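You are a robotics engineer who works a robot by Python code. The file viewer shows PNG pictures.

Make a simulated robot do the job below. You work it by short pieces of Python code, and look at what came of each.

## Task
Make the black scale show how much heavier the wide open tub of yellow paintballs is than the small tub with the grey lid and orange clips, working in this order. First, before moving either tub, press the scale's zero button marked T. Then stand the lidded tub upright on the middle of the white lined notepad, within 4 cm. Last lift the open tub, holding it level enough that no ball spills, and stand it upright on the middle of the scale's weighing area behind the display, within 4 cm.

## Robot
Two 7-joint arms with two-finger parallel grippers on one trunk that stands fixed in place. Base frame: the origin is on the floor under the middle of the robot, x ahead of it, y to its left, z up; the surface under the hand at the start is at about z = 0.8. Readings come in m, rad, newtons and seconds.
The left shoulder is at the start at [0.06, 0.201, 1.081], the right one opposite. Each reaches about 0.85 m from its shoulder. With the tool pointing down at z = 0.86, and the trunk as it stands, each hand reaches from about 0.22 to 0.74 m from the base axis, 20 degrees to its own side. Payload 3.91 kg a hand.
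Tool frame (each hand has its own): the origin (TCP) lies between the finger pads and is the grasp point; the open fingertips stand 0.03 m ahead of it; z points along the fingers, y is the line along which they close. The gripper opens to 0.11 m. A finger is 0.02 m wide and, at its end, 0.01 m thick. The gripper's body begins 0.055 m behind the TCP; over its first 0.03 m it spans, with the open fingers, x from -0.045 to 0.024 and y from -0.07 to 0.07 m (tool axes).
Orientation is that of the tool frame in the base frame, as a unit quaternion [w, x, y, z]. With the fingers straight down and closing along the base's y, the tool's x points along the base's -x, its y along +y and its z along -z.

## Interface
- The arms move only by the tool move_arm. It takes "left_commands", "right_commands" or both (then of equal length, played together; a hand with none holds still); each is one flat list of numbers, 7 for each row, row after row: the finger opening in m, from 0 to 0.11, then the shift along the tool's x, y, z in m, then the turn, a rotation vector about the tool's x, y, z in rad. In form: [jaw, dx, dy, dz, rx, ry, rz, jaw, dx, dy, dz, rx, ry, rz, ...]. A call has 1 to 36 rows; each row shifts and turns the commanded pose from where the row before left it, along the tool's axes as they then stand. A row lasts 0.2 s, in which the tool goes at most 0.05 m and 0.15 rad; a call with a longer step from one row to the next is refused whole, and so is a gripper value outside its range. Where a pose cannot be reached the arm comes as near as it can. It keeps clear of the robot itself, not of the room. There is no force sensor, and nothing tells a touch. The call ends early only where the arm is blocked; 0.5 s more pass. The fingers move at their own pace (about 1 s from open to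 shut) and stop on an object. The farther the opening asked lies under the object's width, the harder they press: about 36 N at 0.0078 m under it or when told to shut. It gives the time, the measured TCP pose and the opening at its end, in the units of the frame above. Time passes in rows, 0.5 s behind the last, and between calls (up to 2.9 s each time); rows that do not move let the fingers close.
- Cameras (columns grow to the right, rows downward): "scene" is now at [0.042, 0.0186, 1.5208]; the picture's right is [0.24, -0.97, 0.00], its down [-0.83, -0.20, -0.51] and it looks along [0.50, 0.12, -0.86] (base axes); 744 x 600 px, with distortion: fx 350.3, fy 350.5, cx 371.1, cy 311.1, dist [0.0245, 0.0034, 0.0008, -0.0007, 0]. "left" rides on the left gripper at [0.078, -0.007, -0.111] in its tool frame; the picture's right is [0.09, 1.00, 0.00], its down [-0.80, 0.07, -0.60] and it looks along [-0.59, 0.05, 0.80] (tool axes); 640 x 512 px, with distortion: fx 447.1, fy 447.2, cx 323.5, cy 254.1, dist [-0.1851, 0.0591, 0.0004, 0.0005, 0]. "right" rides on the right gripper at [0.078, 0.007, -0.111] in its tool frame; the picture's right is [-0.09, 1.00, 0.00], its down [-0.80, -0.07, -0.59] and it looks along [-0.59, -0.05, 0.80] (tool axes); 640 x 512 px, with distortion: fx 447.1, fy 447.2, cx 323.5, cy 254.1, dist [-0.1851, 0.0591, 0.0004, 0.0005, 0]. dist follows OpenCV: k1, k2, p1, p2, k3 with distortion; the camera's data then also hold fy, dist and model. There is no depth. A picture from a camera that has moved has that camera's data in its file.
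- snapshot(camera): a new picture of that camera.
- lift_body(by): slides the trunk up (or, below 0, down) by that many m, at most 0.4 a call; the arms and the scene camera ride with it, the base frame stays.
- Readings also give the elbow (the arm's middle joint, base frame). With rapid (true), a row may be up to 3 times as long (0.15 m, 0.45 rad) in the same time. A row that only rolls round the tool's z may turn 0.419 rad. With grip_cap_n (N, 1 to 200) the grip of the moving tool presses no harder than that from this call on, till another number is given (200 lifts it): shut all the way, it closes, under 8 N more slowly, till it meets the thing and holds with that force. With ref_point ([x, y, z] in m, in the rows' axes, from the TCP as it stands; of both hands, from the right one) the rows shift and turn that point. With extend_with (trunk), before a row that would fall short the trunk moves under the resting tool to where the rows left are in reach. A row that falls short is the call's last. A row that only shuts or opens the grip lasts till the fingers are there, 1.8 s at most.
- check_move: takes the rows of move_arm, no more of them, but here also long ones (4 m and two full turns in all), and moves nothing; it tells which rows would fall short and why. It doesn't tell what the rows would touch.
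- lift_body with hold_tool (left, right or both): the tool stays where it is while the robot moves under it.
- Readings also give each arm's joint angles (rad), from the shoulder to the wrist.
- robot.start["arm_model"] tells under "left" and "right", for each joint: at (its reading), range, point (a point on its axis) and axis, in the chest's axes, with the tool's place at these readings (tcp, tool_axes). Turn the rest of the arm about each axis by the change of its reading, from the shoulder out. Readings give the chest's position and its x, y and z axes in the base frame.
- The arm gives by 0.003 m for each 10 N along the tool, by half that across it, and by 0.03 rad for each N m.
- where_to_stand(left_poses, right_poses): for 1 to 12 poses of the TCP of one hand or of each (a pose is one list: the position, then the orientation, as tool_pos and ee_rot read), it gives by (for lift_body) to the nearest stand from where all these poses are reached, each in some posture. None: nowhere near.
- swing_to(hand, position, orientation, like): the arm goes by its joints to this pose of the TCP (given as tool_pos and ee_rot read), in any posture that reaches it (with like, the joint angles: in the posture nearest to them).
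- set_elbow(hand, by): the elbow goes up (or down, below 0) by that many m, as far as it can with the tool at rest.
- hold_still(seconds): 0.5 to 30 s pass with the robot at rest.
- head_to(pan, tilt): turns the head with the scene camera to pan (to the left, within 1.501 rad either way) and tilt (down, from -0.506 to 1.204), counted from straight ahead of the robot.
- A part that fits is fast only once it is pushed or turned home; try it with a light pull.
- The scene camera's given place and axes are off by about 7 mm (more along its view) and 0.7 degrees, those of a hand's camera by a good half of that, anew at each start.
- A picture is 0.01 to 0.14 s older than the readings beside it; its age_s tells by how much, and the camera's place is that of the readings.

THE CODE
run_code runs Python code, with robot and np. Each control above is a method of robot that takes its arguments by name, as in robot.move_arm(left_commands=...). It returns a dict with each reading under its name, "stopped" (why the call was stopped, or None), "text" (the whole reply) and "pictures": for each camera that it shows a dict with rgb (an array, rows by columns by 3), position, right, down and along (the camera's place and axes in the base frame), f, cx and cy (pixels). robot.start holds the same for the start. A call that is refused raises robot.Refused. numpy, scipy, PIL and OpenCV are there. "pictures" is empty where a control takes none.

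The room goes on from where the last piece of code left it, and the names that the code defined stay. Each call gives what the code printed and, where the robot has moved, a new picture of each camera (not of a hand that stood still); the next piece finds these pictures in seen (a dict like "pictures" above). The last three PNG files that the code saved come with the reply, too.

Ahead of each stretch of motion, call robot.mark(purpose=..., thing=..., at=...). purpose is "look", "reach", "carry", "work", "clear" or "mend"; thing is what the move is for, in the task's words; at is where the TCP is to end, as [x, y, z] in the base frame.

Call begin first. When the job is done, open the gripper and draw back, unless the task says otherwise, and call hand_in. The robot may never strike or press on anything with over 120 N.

Request:
begin()

```text
The code runs in /workdir/runs/start0.
clock: 0.0
left_tool_pos: [0.3336, 0.4486, 1.114]
left_ee_rot: [-0.001, 0.0, 1.0, -0.002]
left_finger_gap: 0.1104
left_joint angles: [0.407, -0.003, -0.096, 1.67, -0.316, 1.312, -0.445]
left_elbow: [0.0595, 0.3156, 1.3963]
right_tool_pos: [0.4437, 0.0334, 1.0635]
right_ee_rot: [-0.001, 0.0, 1.0, 0.0]
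right_finger_gap: 0.1097
right_joint angles: [-0.6, 0.679, 0.058, 1.452, -0.33, 1.246, 0.794]
right_elbow: [0.2346, -0.1826, 1.3704]
trunk travel left (down, up): [-0.525, 0.065]
chest position: [0.0015, -0.0, 1.0801]
chest axes: [[1.0, 0.0, -0.0015], [0.0, 1.0, -0.001], [0.0015, 0.001, 1.0]]
head pan, tilt: [0.239, 1.033]
at 0 s; pictures: scene, right, left
```

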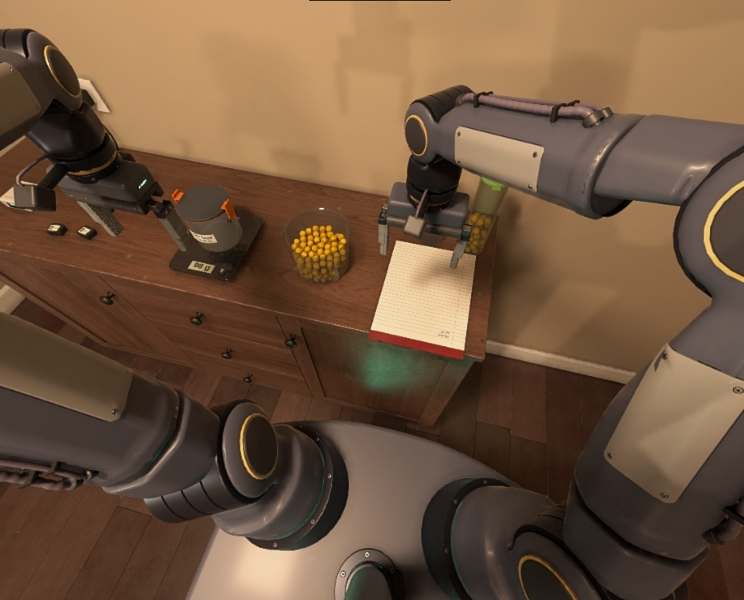

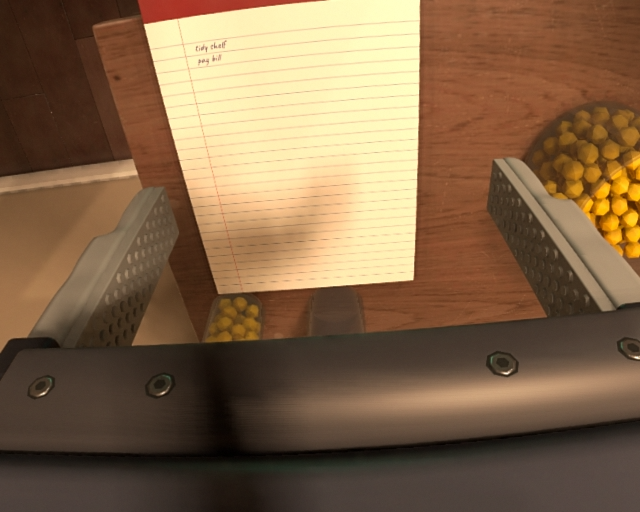

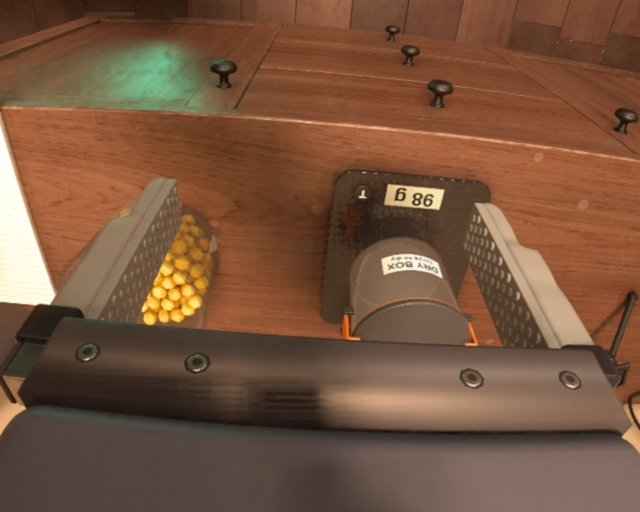

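```python
import cv2, pickle
from PIL import Image
S=robot.start
print(S.keys())
for k,p in S['pictures'].items():
    print(k,{a:(b if a!='rgb' else b.shape) for a,b in p.items()})
print(S['arm_model'])
def crop(p,box,sc,name):
    im=Image.fromarray(p['rgb']).crop(box)
    im=im.resize((int(im.width*sc),int(im.height*sc)),Image.BICUBIC)
    im.save(name)
P0=S['pictures']
crop(P0['scene'],(150,160,370,310),5,'a.png')
crop(P0['scene'],(330,160,540,380),4,'b.png')
crop(P0['left'],(300,150,520,360),4.5,'c.png')
```

```text
dict_keys(['stopped', 'text', 'clock', 'left_tool_pos', 'left_ee_rot', 'left_finger_gap', 'left_joint angles', 'left_elbow', 'right_tool_pos', 'right_ee_rot', 'right_finger_gap', 'right_joint angles', 'right_elbow', 'trunk travel left (down, up)', 'chest position', 'chest axes', 'head pan, tilt', 'pictures', 'arm_model'])
scene {'position': array([0.042 , 0.0186, 1.5208]), 'right': array([ 2.375e-01, -9.714e-01,  6.000e-04]), 'down': array([-0.835 , -0.2045, -0.5109]), 'along': array([ 0.4964,  0.1208, -0.8597]), 'f': 350.3, 'cx': 371.1, 'cy': 311.1, 'fy': 350.5, 'dist': array([ 0.0245,  0.0034,  0.0008, -0.0007,  0.    ]), 'model': 'radial', 'age_s': 0.03, 'rgb': (600, 744, 3)}
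right {'position': array([0.367 , 0.0388, 1.1757]), 'right': array([ 0.0882,  0.9961, -0.0017]), 'down': array([ 0.8016, -0.0699,  0.5938]), 'along': array([ 0.5914, -0.0536, -0.8046]), 'f': 447.1, 'cx': 323.5, 'cy': 254.1, 'fy': 447.2, 'dist': array([-0.1851,  0.0591,  0.0004,  0.0005,  0.    ]), 'model': 'radial', 'age_s': 0.031, 'rgb': (512, 640, 3)}
left {'position': array([0.2541, 0.4405, 1.2242]), 'right': array([-0.0876,  0.9961, -0.0012]), 'down': array([0.8019, 0.0712, 0.5933]), 'along': array([ 0.591 ,  0.0511, -0.805 ]), 'f': 447.1, 'cx': 323.5, 'cy': 254.1, 'fy': 447.2, 'dist': array([-0.1851,  0.0591,  0.0004,  0.0005,  0.    ]), 'model': 'radial', 'age_s': 0.025, 'rgb': (512, 640, 3)}
{'left': {'at': [0.40614, -0.00332, -0.09512, 1.67063, -0.31643, 1.31301, -0.44506], 'range': [[-2.25147, 2.25147], [-1.46608, 2.05949], [-2.56563, 2.56563], [0.03491, 2.6529], [-2.86234, 2.86234], [-2.00713, 2.00713], [-3.00197, 3.00197]], 'point': [[0.0586, 0.1453, -0.1507], [0.0584, 0.2003, 0.0005], [0.058, 0.2348, 0.0959], [0.0569, 0.3155, 0.3183], [0.1441, 0.357, 0.2931], [0.3294, 0.4454, 0.2394], [0.3295, 0.4455, 0.1694]], 'axis': [[-0.0014, 0.3419, 0.9397], [-0.3946, 0.8633, -0.3147], [0.0044, -0.3407, -0.9402], [-0.4801, 0.824, -0.3009], [-0.8733, -0.4165, 0.2528], [-0.4304, 0.9026, 0.0001], [-0.002, -0.0011, 1.0]], 'slides': [False, False, False, False, False, False, False], 'tcp': [0.3298, 0.4456, 0.0344], 'tool_axes': [[-1.0, 0.0001, -0.002], [0.0001, 1.0, 0.0011], [0.002, 0.0011, -1.0]]}, 'right': {'at': [-0.60092, 0.67893, 0.05812, 1.45211, -0.33057, 1.24669, 0.7936], 'range': [[-2.25147, 2.25147], [-1.46608, 2.05949], [-2.56563, 2.56563], [0.03491, 2.6529], [-2.86234, 2.86234], [-2.00713, 2.00713], [-3.00197, 3.00197]], 'point': [[0.0586, -0.1472, -0.151], [0.0584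, -0.2025, 0.0001], [0.1108, -0.1958, 0.0867], [0.2331, -0.1803, 0.2886], [0.2995, -0.1128, 0.257], [0.4407, 0.0307, 0.1899], [0.4408, 0.0308, 0.1199]], 'axis': [[0.0014, 0.3439, -0.939], [-0.5658, 0.7745, 0.2828], [0.5168, 0.0658, 0.8536], [-0.6022, 0.7367, 0.3077], [0.6655, 0.6761, -0.3164], [-0.7128, 0.7014, -0.0003], [0.0017, 0.0014, -1.0]], 'slides': [False, False, False, False, False, False, False], 'tcp': [0.4411, 0.031, -0.0151], 'tool_axes': [[-1.0, 0.0002, -0.0017], [0.0002, 1.0, 0.0014], [0.0017, 0.0014, -1.0]]}}
at 0 s; pictures: a.png, b.png, c.png
```

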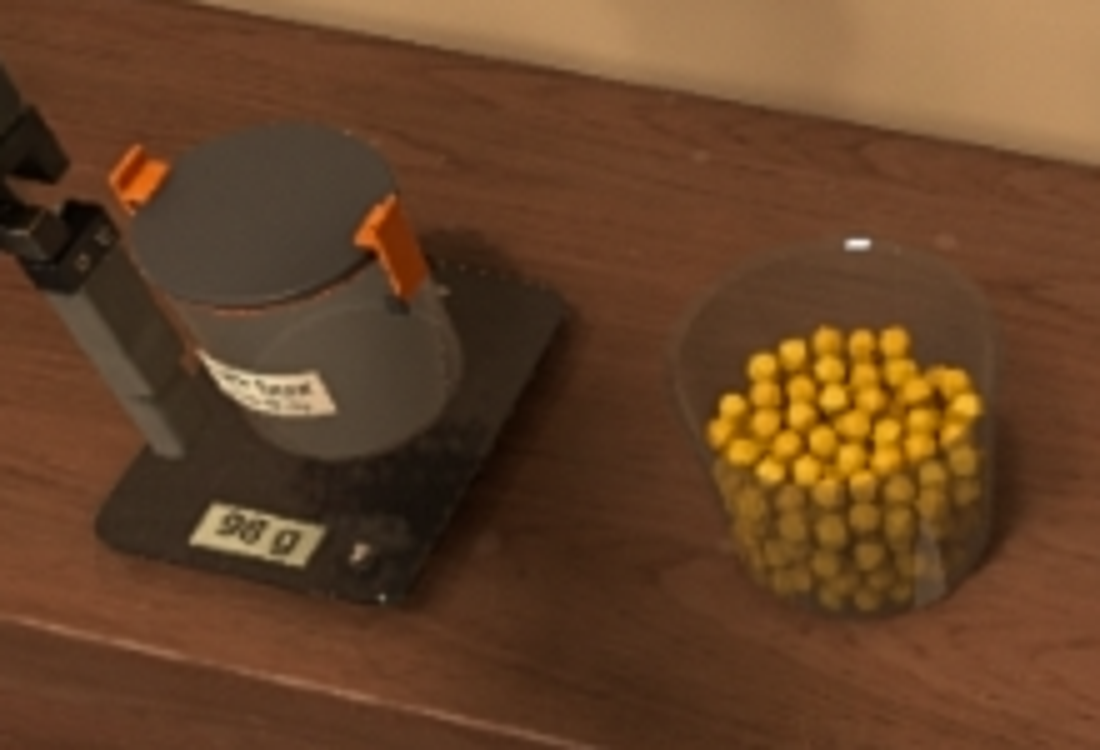

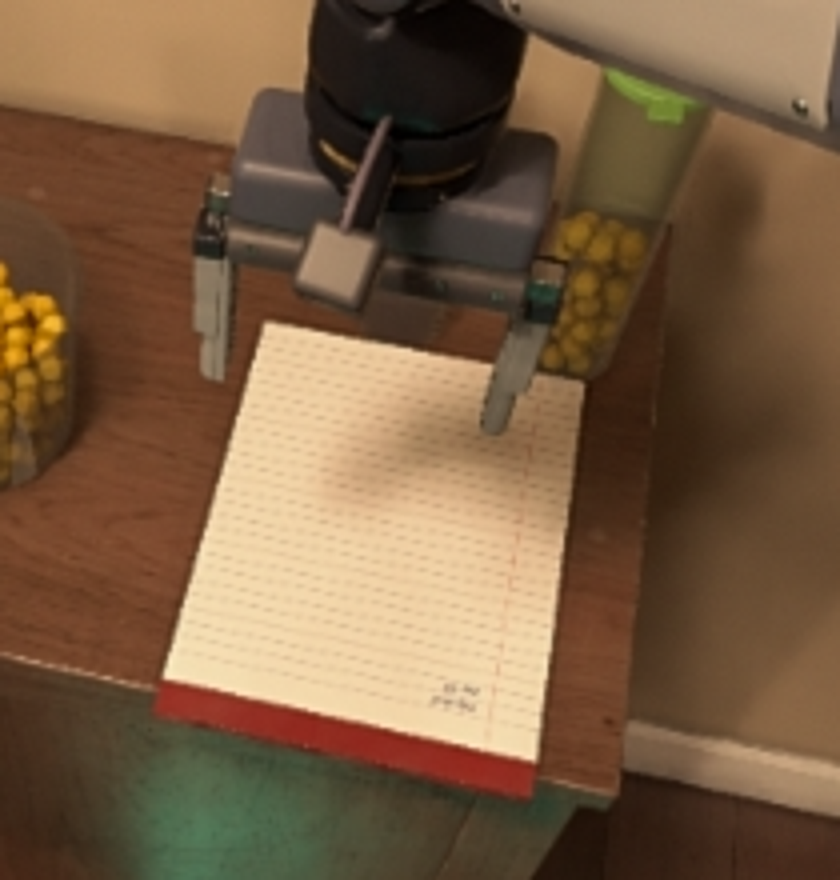

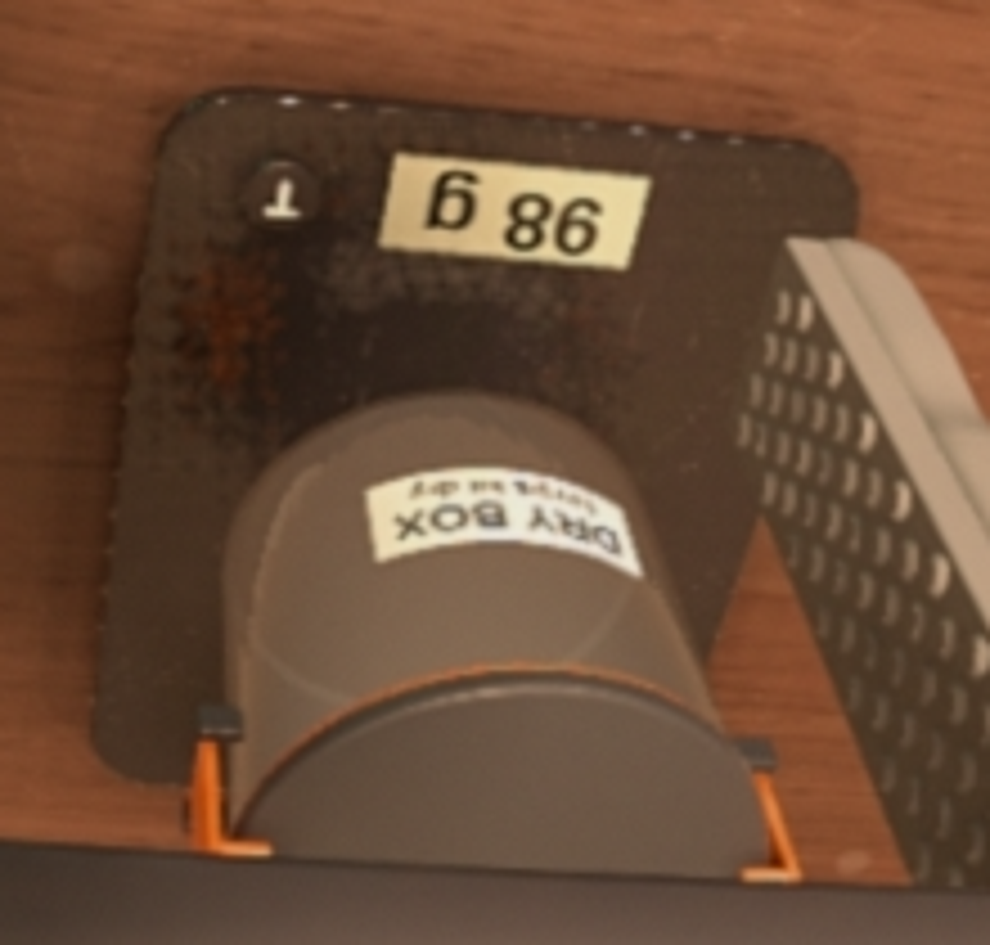

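```python
from scipy.spatial.transform import Rotation as Rot
np.set_printoptions(precision=4,suppress=True)
def K(p): return np.array([[p['f'],0,p['cx']],[0,p.get('fy',p['f']),p['cy']],[0,0,1.]])
def Rc(p): return np.array([p['right'],p['down'],p['along']]).T
def ray(p,uv):
    n=cv2.undistortPointsIter(np.array([[uv]],float),K(p),np.array(p['dist'],float),None,None,(3,100,1e-9))[0,0]
    d=Rc(p)@np.array([n[0],n[1],1]); return np.array(p['position']),d/np.linalg.norm(d)
def onz(p,uv,z):
    o,d=ray(p,uv); return o+d*(z-o[2])/d[2]
def proj(p,X):
    X=np.atleast_2d(X).astype(float); c=(X-p['position'])@Rc(p)
    return cv2.projectPoints(c,np.zeros(3),np.zeros(3),K(p),np.array(p['dist'],float))[0][:,0]
def tri(*obs):
    A=np.zeros((3,3));b=np.zeros(3);rs=[]
    for p,uv in obs:
        o,d=ray(p,uv);M=np.eye(3)-np.outer(d,d);A+=M;b+=M@o;rs.append((o,M))
    X=np.linalg.solve(A,b); return X,[round(float(np.linalg.norm(M@(X-o))),4) for o,M in rs]
sc,L,R=P0['scene'],P0['left'],P0['right']
a=lambda x,y:(150+x/5-.5,160+y/5-.5)
b=lambda x,y:(330+x/4-.5,160+y/4-.5)
c=lambda x,y:(300+x/4.5-.5,150+y/4.5-.5)
print('T',tri((sc,a(361,552)),(L,c(283,198))))
for s_,l_ in [((191,543),(651,177)),((214,503),(629,269)),((326,525),(380,246)),((305,567),(395,153))]:
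    print('disp',tri((sc,a(*s_)),(L,c(*l_))))
for s_,r_ in [((265,323),(414,280)),((584,380),(217,293)),((539,762),(144,24))]:
    print('pad',tri((sc,b(*s_)),(R,r_)))
print('table corner',tri((sc,b(617,795)),(R,(94,25))))
crop(R,(440,60,640,300),4,'a.png')
crop(L,(40,150,260,350),4,'b.png')
crop(R,(80,0,440,350),2.5,'c.png')
```

```text
T (array([0.465 , 0.4972, 0.8326]), [0.0012, 0.0012])
disp (array([0.4494, 0.5771, 0.8355]), [0.0005, 0.0005])
disp (array([0.4731, 0.5772, 0.8368]), [0.0011, 0.0011])
disp (array([0.4752, 0.5205, 0.8334]), [0.0016, 0.0016])
disp (array([0.4517, 0.5204, 0.8312]), [0.0006, 0.0006])
pad (array([0.6491, 0.1017, 0.846 ]), [0.001, 0.001])
pad (array([ 0.6685, -0.1021,  0.8244]), [0.0017, 0.0017])
pad (array([ 0.4004, -0.1036,  0.817 ]), [0.0006, 0.0006])
table corner (array([ 0.3953, -0.1485,  0.8084]), [0.0005, 0.0005])
at 0 s; pictures: a.png, b.png, c.png
```

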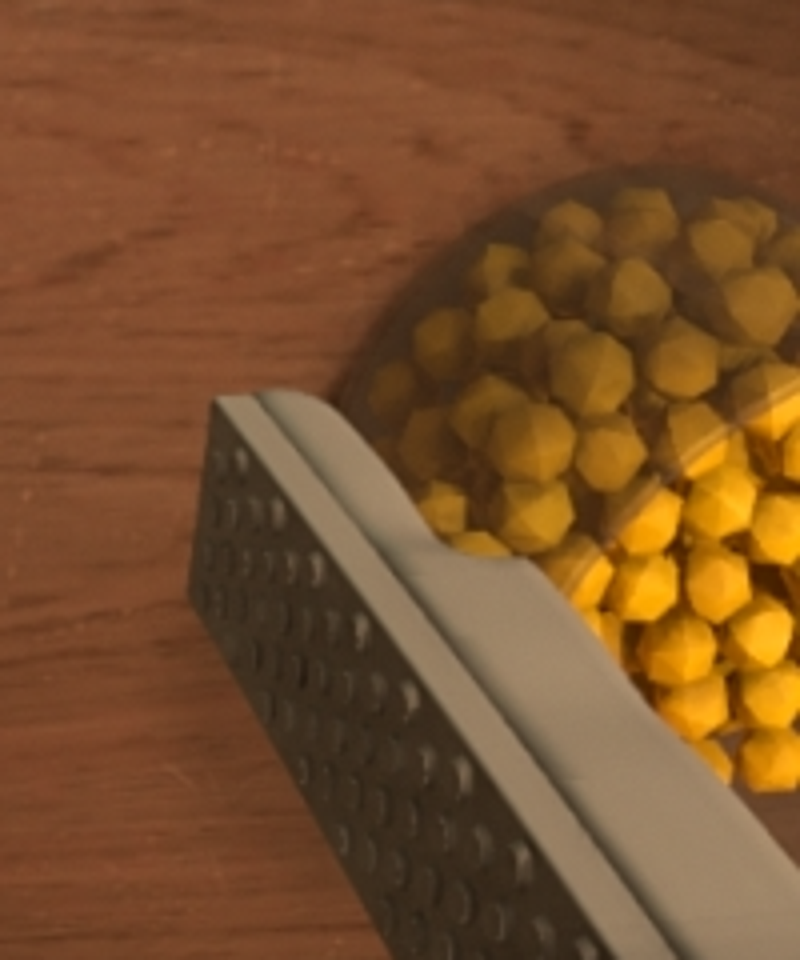

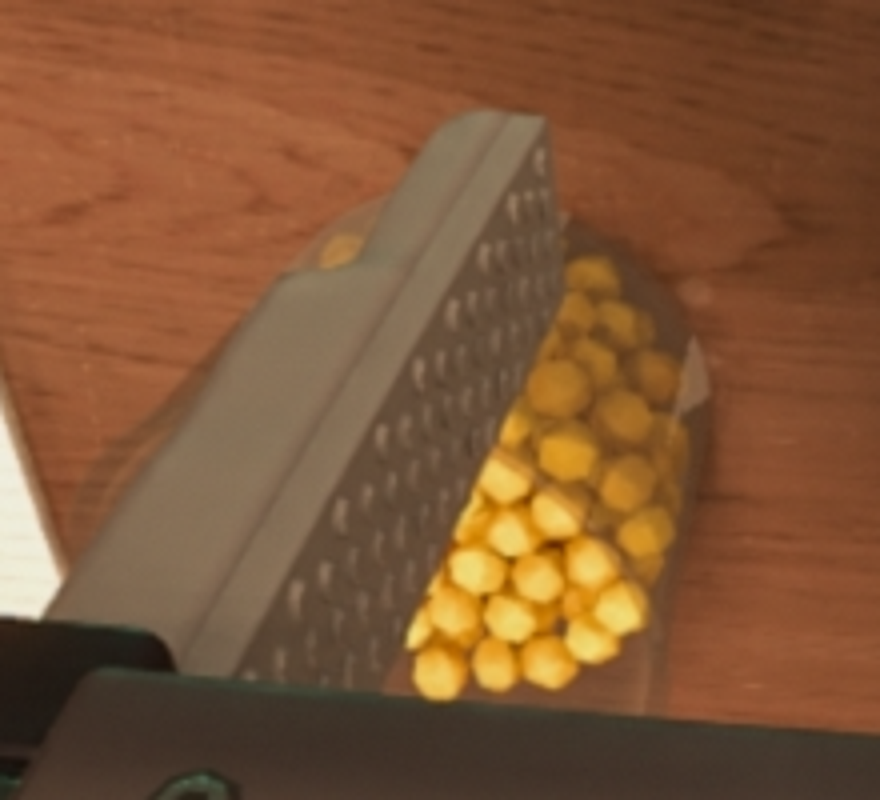

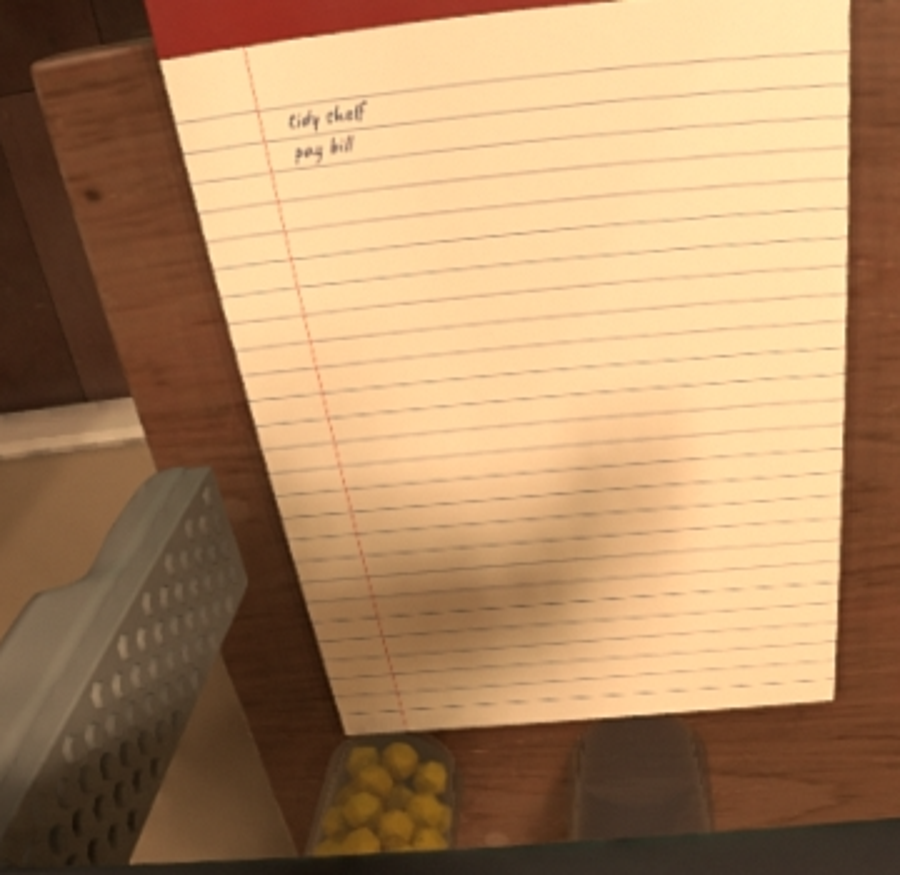

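```python
def avg(cam,n=5):
    ps=[robot.snapshot(camera=cam)['pictures'][cam] for i in range(n)]
    p=dict(ps[-1]); p['rgb']=np.mean([q['rgb'].astype(float) for q in ps],0).round().astype(np.uint8); return p
A0={k:avg(k) for k in ['scene','left','right']}
def cropg(p,box,sc,name,gam=0.7,grid=10,pts=None):
    im=(255*(p['rgb']/255.)**gam).astype(np.uint8)
    im=im[box[1]:box[3],box[0]:box[2]]
    im=cv2.resize(im,None,fx=sc,fy=sc,interpolation=cv2.INTER_CUBIC)
    if pts is not None:
        for col,P in pts:
            for u,v in np.atleast_2d(P):
                cv2.circle(im,(int(round((u+.5-box[0])*sc)),int(round((v+.5-box[1])*sc))),1,col,-1)
    Image.fromarray(im).save(name)
cropg(A0['scene'],(160,175,270,290),9,'a.png')
cropg(A0['scene'],(275,195,365,295),10,'b.png')
for k in A0: print(k,A0[k]['position'],A0[k]['along'])
```

```text
scene [0.042  0.0186 1.5208] [ 0.4964  0.1208 -0.8597]
left [0.2541 0.4405 1.2242] [ 0.591   0.0511 -0.805 ]
right [0.367  0.0388 1.1757] [ 0.5914 -0.0536 -0.8046]
at 0 s; pictures: a.png, b.png
```

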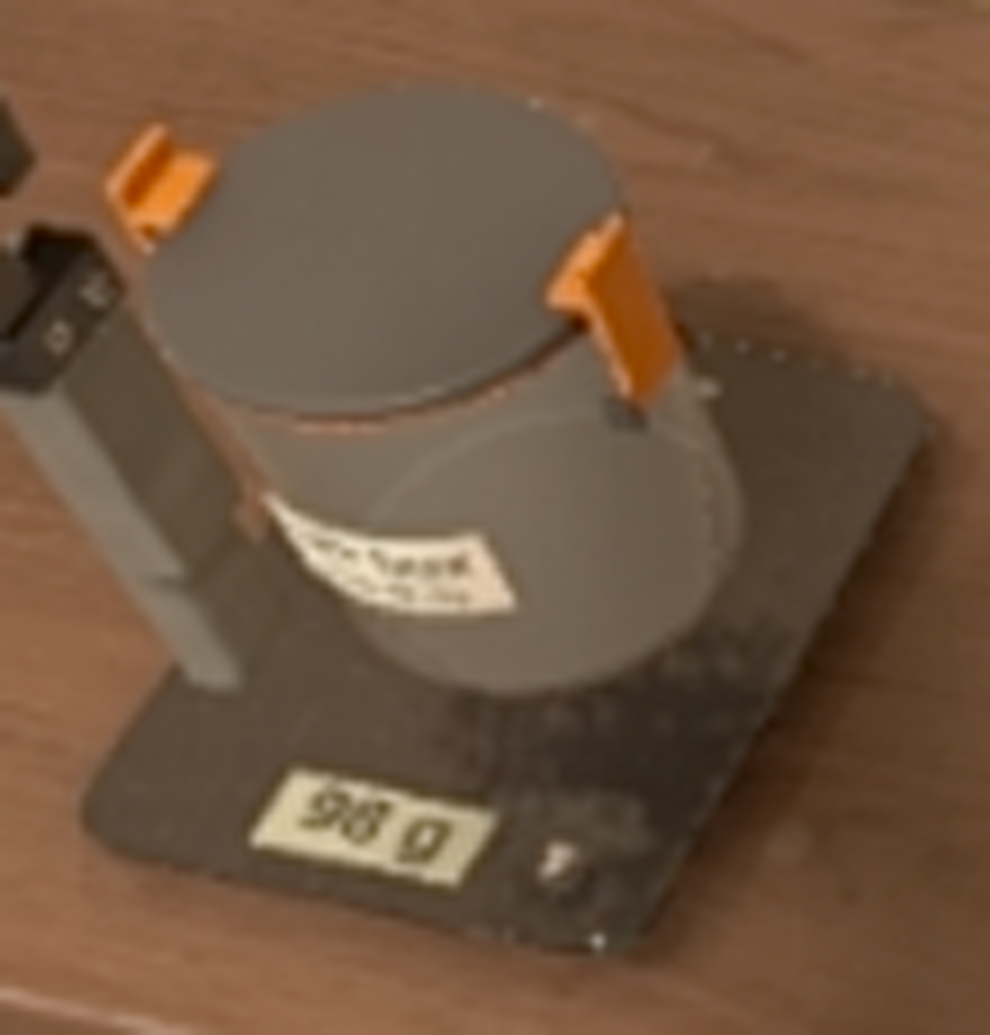

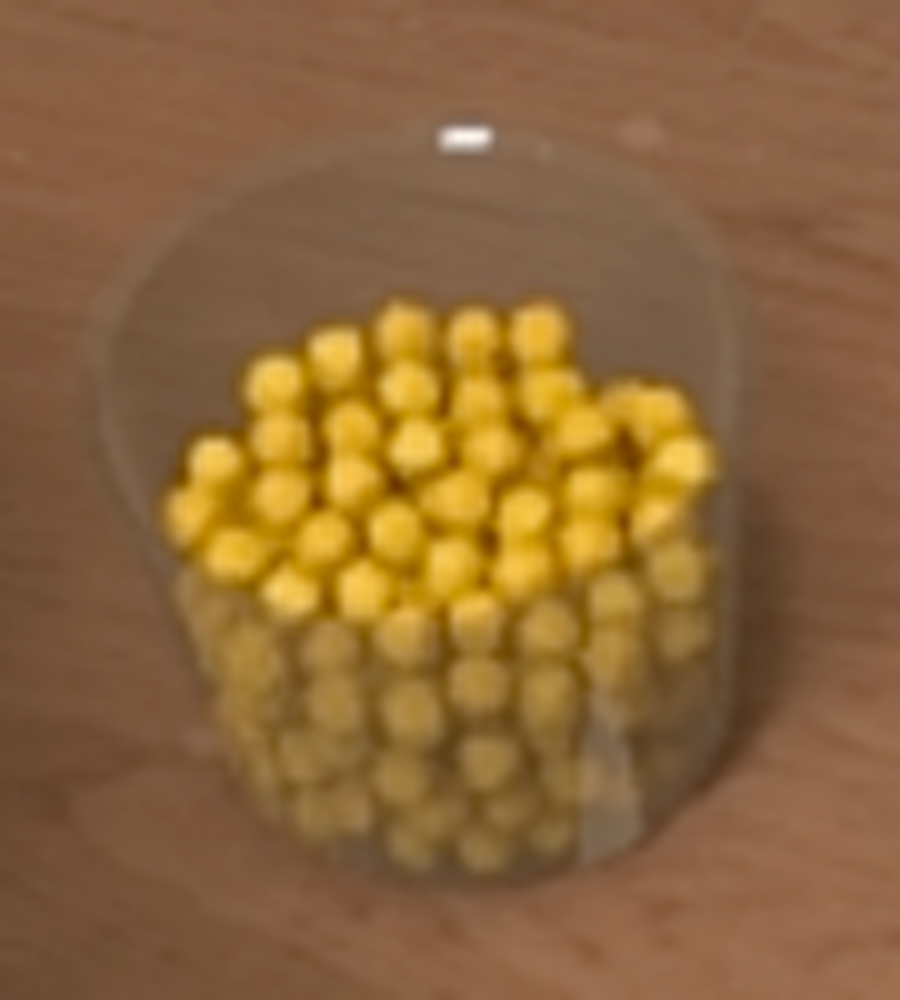

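```python
from scipy.optimize import least_squares
sc,L,R=A0['scene'],A0['left'],A0['right']
a9=lambda x,y:(160+x/9-.5,175+y/9-.5)
b10=lambda x,y:(275+x/10-.5,195+y/10-.5)
def fitc(pts):
    pts=np.array(pts)[:,:2]
    A=np.c_[2*pts,np.ones(len(pts))];s=np.linalg.lstsq(A,(pts**2).sum(1),rcond=None)[0]
    r=np.sqrt(s[2]+s[0]**2+s[1]**2);return s[:2],round(r,4),np.round(np.linalg.norm(pts-s[:2],axis=1)-r,4)
lid=[a9(*q) for q in [(145,275),(225,165),(320,110),(430,85),(535,103),(600,155),(625,205),(520,355),(420,398),(310,412),(215,390),(160,335)]]
bot=[a9(*q) for q in [(345,620),(410,672),(510,695),(620,675),(710,605),(745,520)]]
print('lid');[print(z,fitc([onz(sc,q,z) for q in lid])) for z in (0.93,0.94,0.95,0.96)]
print('bot',fitc([onz(sc,q,0.832) for q in bot]))
lidL=[c(*q) for q in [(238,838),(300,760),(400,702),(520,682),(630,695),(720,750)]]
print('lidL');[print(z,fitc([onz(L,q,z) for q in lidL])) for z in (0.93,0.94,0.95,0.96)]
botL=[c(*q) for q in [(228,540),(265,465),(350,410),(460,390),(560,410),(620,460)]]
print('botL',fitc([onz(L,q,0.832) for q in botL]))
rim=[b10(*q) for q in [(85,380),(115,275),(200,190),(330,135),(465,118),(600,145),(700,220),(755,330),(740,440),(660,545),(540,610),(400,632),(250,600),(130,515)]]
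print('rim');[print(z,fitc([onz(sc,q,z) for q in rim])) for z in (0.90,0.91,0.92,0.93,0.94)]
ob=[b10(*q) for q in [(240,780),(300,845),(390,882),(480,890),(600,865),(690,800),(730,730)]]
print('obot');[print(z,fitc([onz(sc,q,z) for q in ob])) for z in (0.80,0.81)]
print('clips',tri((sc,a9(632,420)),(L,c(220,722))), tri((sc,a9(553,300)),(L,c(268,850))))
for nm,q in [('FL',(70,835)),('FR',(625,965)),('BR',(945,400))]: print(nm,onz(sc,a9(*q),0.832))
for nm,q in [('FR',(165,82)),('FL',(875,143)),('BR',(88,780))]: print(nm,onz(L,c(*q),0.832))
for q in [(265,323),(584,380),(532,796),(156,714)]: print('pad',onz(sc,b(*q),0.815))
for q in [(414,280),(217,293),(144,24)]: print('padR',onz(R,q,0.815))
print('wall',[onz(sc,q,0.808) for q in [(130,149),(250,172),(370,193),(497,217)]])
print('front',[onz(sc,q,0.808) for q in [(0,251),(150,283),(300,318),(484,358)]])
print('frontL',[onz(L,q,0.808) for q in [(4,107),(300,120),(630,157)]])
```

```text
lid
0.93 (array([0.5826, 0.5638]), np.float64(0.0605), array([ 0.0005, -0.0022, -0.0006,  0.0016,  0.0008, -0.0008,  0.0005,
       -0.0012, -0.0006,  0.0007,  0.0012, -0.    ]))
0.94 (array([0.5735, 0.5545]), np.float64(0.0595), array([ 0.0005, -0.0022, -0.0006,  0.0016,  0.0008, -0.0008,  0.0005,
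       -0.0012, -0.0006,  0.0007,  0.0012, -0.    ]))
0.95 (array([0.5643, 0.5453]), np.float64(0.0585), array([ 0.0005, -0.0022, -0.0005,  0.0016,  0.0008, -0.0008,  0.0005,
       -0.0012, -0.0006,  0.0007,  0.0012, -0.    ]))
0.96 (array([0.5552, 0.5361]), np.float64(0.0575), array([ 0.0005, -0.0021, -0.0005,  0.0016,  0.0008, -0.0008,  0.0005,
       -0.0011, -0.0006,  0.0007,  0.0012, -0.    ]))
bot (array([0.5703, 0.5526]), np.float64(0.0567), array([ 0.0011, -0.0015, -0.0004,  0.0014, -0.0003, -0.0003]))
lidL
0.93 (array([0.5714, 0.5519]), np.float64(0.0572), array([ 0.0002, -0.0004,  0.0003, -0.0002,  0.0002, -0.0001]))
0.94 (array([0.5607, 0.5481]), np.float64(0.0553), array([ 0.0002, -0.0004,  0.0003, -0.0002,  0.0002, -0.0001]))
0.95 (array([0.5499, 0.5443]), np.float64(0.0533), array([ 0.0001, -0.0004,  0.0003, -0.0002,  0.0001, -0.0001]))
0.96 (array([0.5391, 0.5405]), np.float64(0.0514), array([ 0.0001, -0.0003,  0.0003, -0.0002,  0.0001, -0.0001]))
botL (array([0.5639, 0.5501]), np.float64(0.0535), array([-0.0004,  0.0007, -0.0001, -0.0005,  0.0003,  0.    ]))
rim
0.9 (array([0.5861, 0.2844]), np.float64(0.081), array([-0.0013,  0.0004,  0.0008,  0.0001,  0.001 ,  0.0011, -0.0015,
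       -0.0015, -0.0008,  0.0007,  0.0015,  0.0013, -0.0006, -0.0013]))
0.91 (array([0.5773, 0.2801]), np.float64(0.0797), array([-0.0013,  0.0004,  0.0008,  0.0001,  0.0009,  0.001 , -0.0015,
       -0.0014, -0.0008,  0.0007,  0.0015,  0.0013, -0.0006, -0.0012]))
0.92 (array([0.5686, 0.2759]), np.float64(0.0784), array([-0.0013,  0.0004,  0.0008,  0.0001,  0.0009,  0.001 , -0.0014,
       -0.0014, -0.0008,  0.0007,  0.0015,  0.0012, -0.0006, -0.0012]))
0.93 (array([0.5598, 0.2716]), np.float64(0.0771), array([-0.0013,  0.0004,  0.0008,  0.0001,  0.0009,  0.001 , -0.0014,
       -0.0014, -0.0007,  0.0007,  0.0015,  0.0012, -0.0006, -0.0012]))
0.94 (array([0.5511, 0.2673]), np.float64(0.0757), array([-0.0013,  0.0004,  0.0008,  0.0001,  0.0009,  0.001 , -0.0014,
       -0.0014, -0.0007,  0.0007,  0.0014,  0.0012, -0.0006, -0.0012]))
obot
0.8 (array([0.5716, 0.2775]), np.float64(0.0678), array([ 0.0002,  0.0002, -0.0005, -0.0005,  0.0007,  0.0004, -0.0005]))
0.81 (array([0.5643, 0.2739]), np.float64(0.0668), array([ 0.0002,  0.0002, -0.0005, -0.0005,  0.0006,  0.0003, -0.0004]))
clips (array([0.5569, 0.4915, 0.9056]), [0.0025, 0.0025]) (array([0.5596, 0.5005, 0.9414]), [0.0033, 0.0033])
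FL [0.4425 0.6289 0.832 ]
FR [0.4384 0.4654 0.832 ]
BR [0.6522 0.4633 0.832 ]
FR [0.4384 0.4685 0.832 ]
FL [0.4368 0.6273 0.832 ]
BR [0.6475 0.4692 0.832 ]
pad [0.6782 0.1061 0.815 ]
pad [ 0.6792 -0.1042  0.815 ]
pad [ 0.3808 -0.1029  0.815 ]
pad [0.3801 0.1068 0.815 ]
padR [0.6743 0.107  0.815 ]
padR [ 0.6743 -0.1051  0.815 ]
padR [ 0.4003 -0.1038  0.815 ]
wall [array([0.8547, 1.0067, 0.808 ]), array([0.8477, 0.5976, 0.808 ]), array([0.8466, 0.2181, 0.808 ]), array([ 0.8357, -0.1513,  0.808 ])]
front [array([0.4027, 1.078 , 0.808 ]), array([0.4027, 0.6652, 0.808 ]), array([0.3959, 0.2756, 0.808 ]), array([ 0.3966, -0.1495,  0.808 ])]
frontL [array([0.4025, 0.1253, 0.808 ]), array([0.4022, 0.4304, 0.808 ]), array([0.4002, 0.7856, 0.808 ])]
at 0 s; pictures: none, as the robot has not moved
```

```python
def q2R(q): return Rot.from_quat([q[1],q[2],q[3],q[0]]).as_matrix()
def R2q(M):
    q=Rot.from_matrix(M).as_quat(); return [q[3],q[0],q[1],q[2]]
def tips(st,h,w=0.01):
    p=np.array(st[h+'_tool_pos']);M=q2R(st[h+'_ee_rot']);g=st[h+'_finger_gap']/2
    return np.array([p+M@np.array([x,y,0.03]) for y in (-g,g) for x in (-w,w)])
for h,p in (('left',L),('right',R)):
    print(h,proj(p,tips(S,h)), proj(sc,tips(S,h)))
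cropg(L,(130,160,530,300),3,'a.png',pts=[((0,255,0),proj(L,tips(S,'left')))])
cropg(R,(130,140,530,280),3,'b.png',pts=[((0,255,0),proj(R,tips(S,'right')))])
cropg(sc,(60,150,500,290),3,'c.png',pts=[((0,255,0),proj(sc,tips(S,'left'))),((0,255,0),proj(sc,tips(S,'right')))])
```

```text
left [[176.8923 214.7046]
 [171.6322 165.9927]
 [466.8229 235.6977]
 [481.2849 190.1553]] [[189.8517 245.9168]
 [183.5765 255.2587]
 [127.7333 233.5172]
 [120.429  242.4636]]
right [[188.0288 226.0725]
 [174.1381 179.8322]
 [476.5214 204.6978]
 [482.0562 155.4574]] [[448.4185 262.0069]
 [446.937  270.8258]
 [387.6325 250.6082]
 [385.2199 259.0518]]
at 0 s; pictures: a.png, b.png, c.png
```

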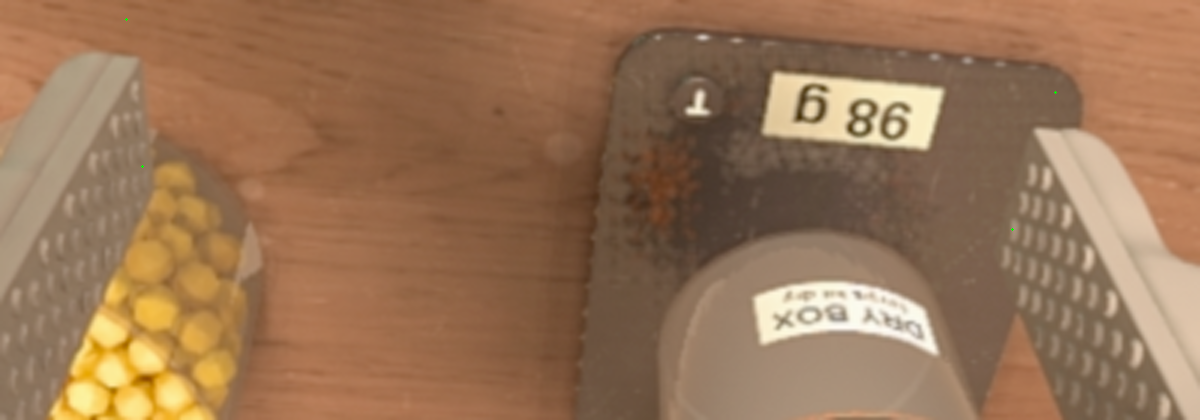

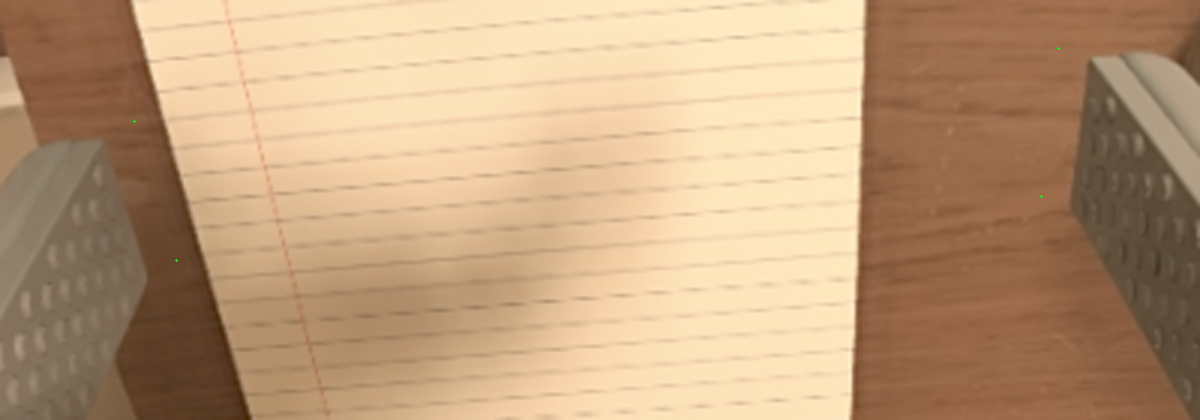

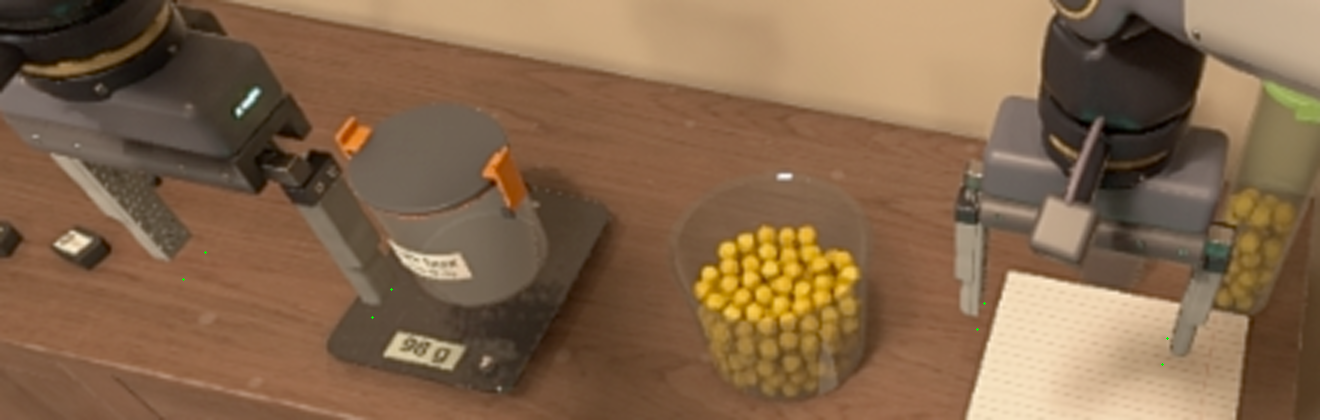

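```python
cropg(sc,(70,185,200,265),9,'a.png',pts=[((0,255,0),proj(sc,tips(S,'left')))])
cropg(sc,(370,195,490,280),9,'b.png',pts=[((0,255,0),proj(sc,tips(S,'right')))])
cropg(L,(310,160,510,350),5.5,'c.png')
```

```text
at 0 s; pictures: a.png, b.png, c.png
```

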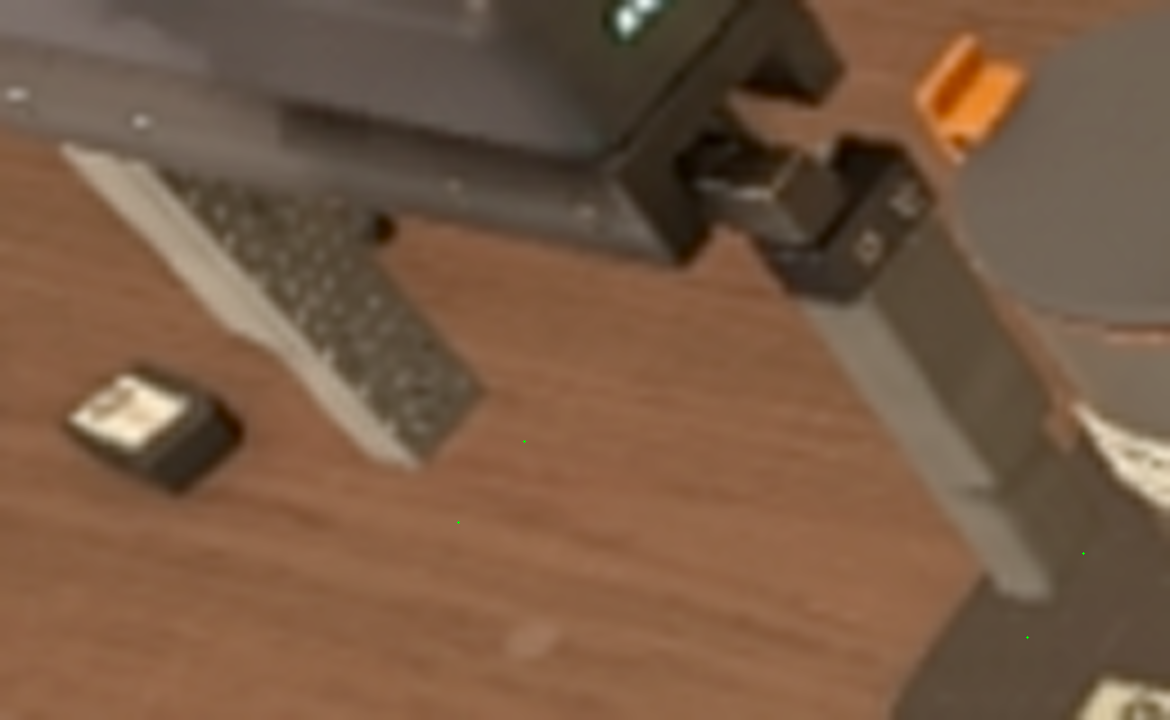

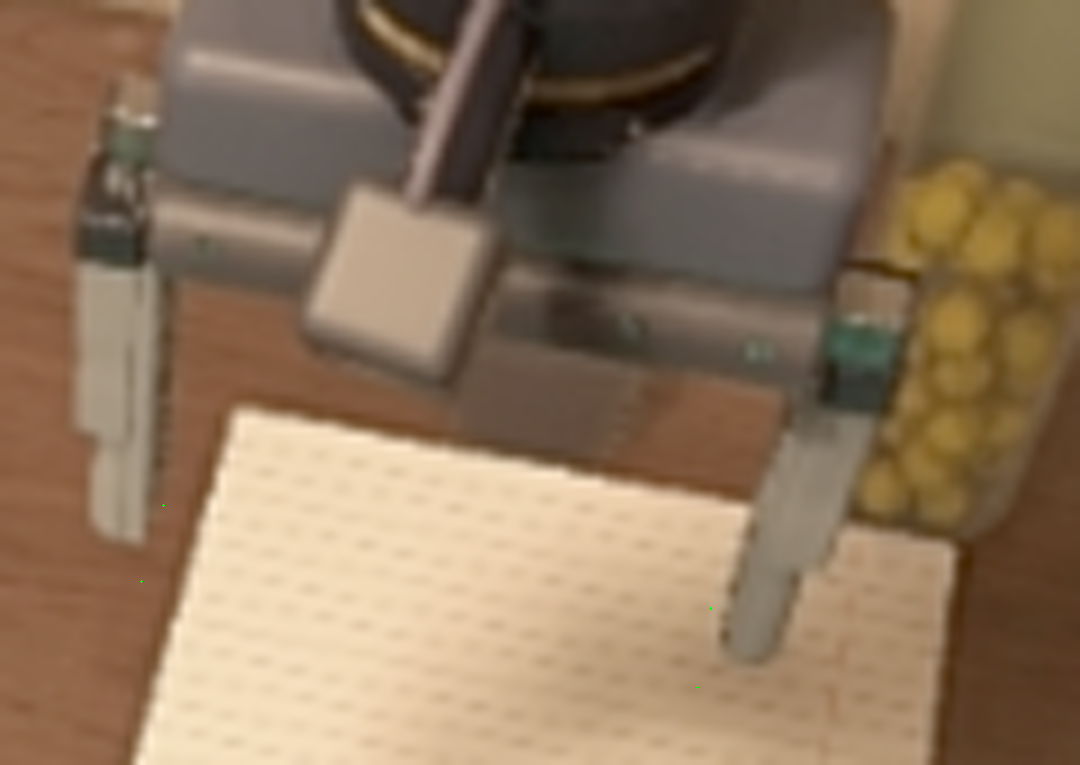

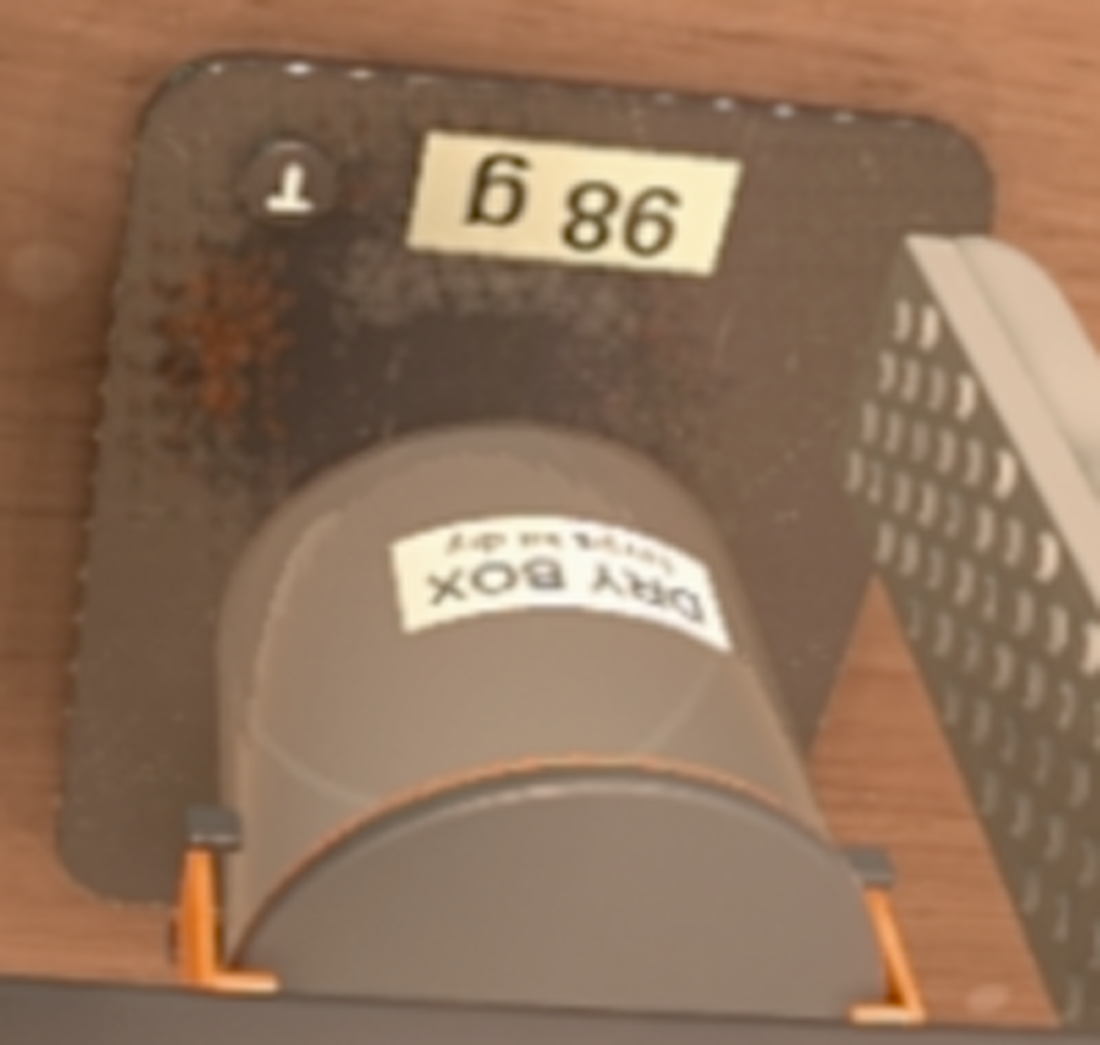

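```python
def adj(p,x):
    q=dict(p);M=Rc(p);q['position']=np.array(p['position'])+M@x[:3];M2=M@Rot.from_rotvec(x[3:6]).as_matrix()
    q['right'],q['down'],q['along']=M2.T;return q
fa=lambda x,y:(70+x/9-.5,185+y/9-.5)
fb=lambda x,y:(370+x/9-.5,195+y/9-.5)
c5=lambda x,y:(310+x/5.5-.5,160+y/5.5-.5)
l3=lambda x,y:(130+x/3-.5,160+y/3-.5)
r3=lambda x,y:(130+x/3-.5,140+y/3-.5)
pics={'s0':('scene',sc),'l0':('left',L),'r0':('right',R)}
# finger obs: (pic, state, hand, sx, sy, uv)
fobs=[('l0',S,'left',1,-1,l3(139,57)),('l0',S,'left',-1,-1,l3(148,195)),('l0',S,'left',1,1,c5(905,236)),('l0',S,'left',-1,1,c5(835,478)),
('r0',S,'right',1,-1,r3(103,141)),('r0',S,'right',-1,-1,r3(147,279)),('r0',S,'right',1,1,r3(1090,58)),('r0',S,'right',-1,1,r3(1071,207)),
('s0',S,'left',1,1,fa(420,468)),('s0',S,'left',-1,1,fa(487,391)),('s0',S,'left',1,-1,fa(995,592)),
('s0',S,'right',1,1,fb(143,547)),('s0',S,'right',1,-1,fb(722,655))]
pobs={'T':[('s0',a9(556,860)),('l0',c5(292,190))],
'd1':[('s0',a9(249,843)),('l0',c5(742,160))],'d2':[('s0',a9(293,769)),('l0',c5(714,275))],
'd3':[('s0',a9(500,811)),('l0',c5(407,246))],'d4':[('s0',a9(460,888)),('l0',c5(428,130))],
'lab1':[('s0',a9(519,609)),('l0',c5(389,546))],'lab2':[('s0',a9(481,536)),('l0',c5(406,634))],
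'p1':[('s0',fb(235,406)),('r0',r3(0,0))],
'p2':[('s0',fb(957,541)),('r0',(80+344/2.5-.5,734/2.5-.5))],
'p3':[('s0',b(539,762)),('r0',(80+160/2.5-.5,60/2.5-.5))],
'tc':[('s0',b(617,795)),('r0',(80+31/2.5-.5,63/2.5-.5))],
'kn1':[('s0',(292,340)),('l0',(224,68))],'kn2':[('s0',(196.5,318)),('l0',(440,88))],'kn3':[('s0',(107,298)),('l0',(626,115))],
}
pobs['p1'][1]=('r0',(80+834/2.5-.5,700/2.5-.5))
ci={'scene':0,'left':1,'right':2}
def BA(verbose=True,samez=[['d1','d2','d3','d4'],['p1','p2','p3']]):
    names=list(pobs)
    X0=np.concatenate([tri(*[(pics[k][1],uv) for k,uv in pobs[n]])[0] for n in names])
    def res(x):
        cams={k:adj(p,x[6*ci[cm]:6*ci[cm]+6]) for k,(cm,p) in pics.items()}
        zt,w=x[18:20];r=[]
        for k,st,h,sx,sy,uv in fobs:
            X=np.array(st[h+'_tool_pos'])+q2R(st[h+'_ee_rot'])@np.array([sx*w,sy*st[h+'_finger_gap']/2,zt])
            r+=list((proj(cams[k],X)[0]-uv)/(0.8 if k[0]=='s' else 2.0))
        Xs={n:x[20+3*i:23+3*i] for i,n in enumerate(names)}
        for n in names:
            for k,uv in pobs[n]: r+=list((proj(cams[k],Xs[n])[0]-uv)/(1.5 if n[:2]=='kn' else 0.5 if k[0]=='s' else 0.9))
        for g in samez:
            z=np.array([Xs[n][2] for n in g]);r+=list((z-z.mean())/0.0005)
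        for j,s in enumerate((1,.6,.6)):
            r+=list(x[6*j:6*j+6]/(s*np.array([.004,.004,.008,.008,.008,.008])))
        r+=[(zt-.03)/.004,(w-.01)/.002]
        return np.array(r)
    s=least_squares(res,np.r_[np.zeros(18),.03,.01,X0],x_scale=0.001)
    x=s.x
    if verbose:
        print('cost',s.cost,len(s.fun)-len(x));print(x[:18].reshape(3,6),x[18:20])
        for i,n in enumerate(names): print(n,x[20+3*i:23+3*i])
        print(np.round(s.fun,1))
    return x[:18].reshape(3,6),{n:x[20+3*i:23+3*i] for i,n in enumerate(names)}
CX,PT=BA()
def cal(p,cam): return adj(p,CX[ci[cam]])
sc2,L2,R2=cal(sc,'scene'),cal(L,'left'),cal(R,'right')
for z in (0.93,0.935,0.94,0.945): print(z,fitc([onz(sc2,q,z) for q in lid])[:2],fitc([onz(L2,q,z) for q in lidL])[:2])
z=PT['d1'][2];print(fitc([onz(sc2,q,z) for q in bot])[:2],fitc([onz(L2,q,z) for q in botL])[:2])
```

```text
cost 11.102369186011865 47
[[-0.0002  0.0007  0.0064 -0.0041 -0.     -0.0033]
 [ 0.001  -0.001  -0.0079  0.0019 -0.002  -0.0031]
 [-0.0005 -0.0007  0.0069 -0.      0.0036  0.0027]] [0.0259 0.0097]
T [0.4654 0.499  0.8235]
d1 [0.4522 0.5838 0.8201]
d2 [0.4778 0.5845 0.8202]
d3 [0.4778 0.5232 0.8201]
d4 [0.4523 0.5227 0.8201]
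lab1 [0.5205 0.5229 0.8579]
lab2 [0.5214 0.5236 0.8841]
p1 [0.6808 0.1077 0.8053]
p2 [ 0.6808 -0.1051  0.8054]
p3 [ 0.4038 -0.1046  0.8053]
tc [ 0.3982 -0.1501  0.7984]
kn1 [0.3904 0.3249 0.658 ]
kn2 [0.3876 0.5976 0.6695]
kn3 [0.3816 0.8549 0.6844]
[-0.8  0.4  0.2 -0.   0.7  0.3  0.3 -0.5 -0.  -0.6  0.2  0.1 -0.3  0.
 -0.4  0.4 -0.   0.6 -0.2  0.3  0.5 -0.1  0.5 -0.2 -1.5 -0.1  0.1 -0.4
  0.1 -0.3  0.2 -0.2  0.2 -0.2  0.3  0.2  0.2  0.1 -0.   0.5  0.   0.3
 -0.4 -0.4 -0.3 -0.2  0.2 -0.8  0.  -0.6  0.  -0.1  0.  -0.1  0.1  0.3
  0.1  0.2  0.4  0.3  0.4  0.1 -0.3 -0.1 -0.2 -0.   0.5 -0.2  0.2 -0.2
 -0.6  1.  -0.2  0.5 -0.5  0.7 -0.2  0.4 -0.8  0.5 -0.4  0.3  0.   0.1
  0.  -0.1 -0.   0.  -0.  -0.1  0.2  0.8 -0.5 -0.  -0.4  0.4 -0.4 -1.6
  0.4 -0.4 -0.6 -0.2 -0.3  1.4 -0.   0.8  0.6 -1.  -0.2]
0.93 (array([0.5732, 0.5562]), np.float64(0.0594)) (array([0.5707, 0.5537]), np.float64(0.0582))
0.935 (array([0.5687, 0.5516]), np.float64(0.0589)) (array([0.5653, 0.5518]), np.float64(0.0573))
0.94 (array([0.5641, 0.547 ]), np.float64(0.0584)) (array([0.5599, 0.55  ]), np.float64(0.0563))
0.945 (array([0.5596, 0.5424]), np.float64(0.0579)) (array([0.5546, 0.5481]), np.float64(0.0553))
(array([0.5712, 0.5554]), np.float64(0.057)) (array([0.5709, 0.5543]), np.float64(0.0559))
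at 0 s; pictures: none, as the robot has not moved
```

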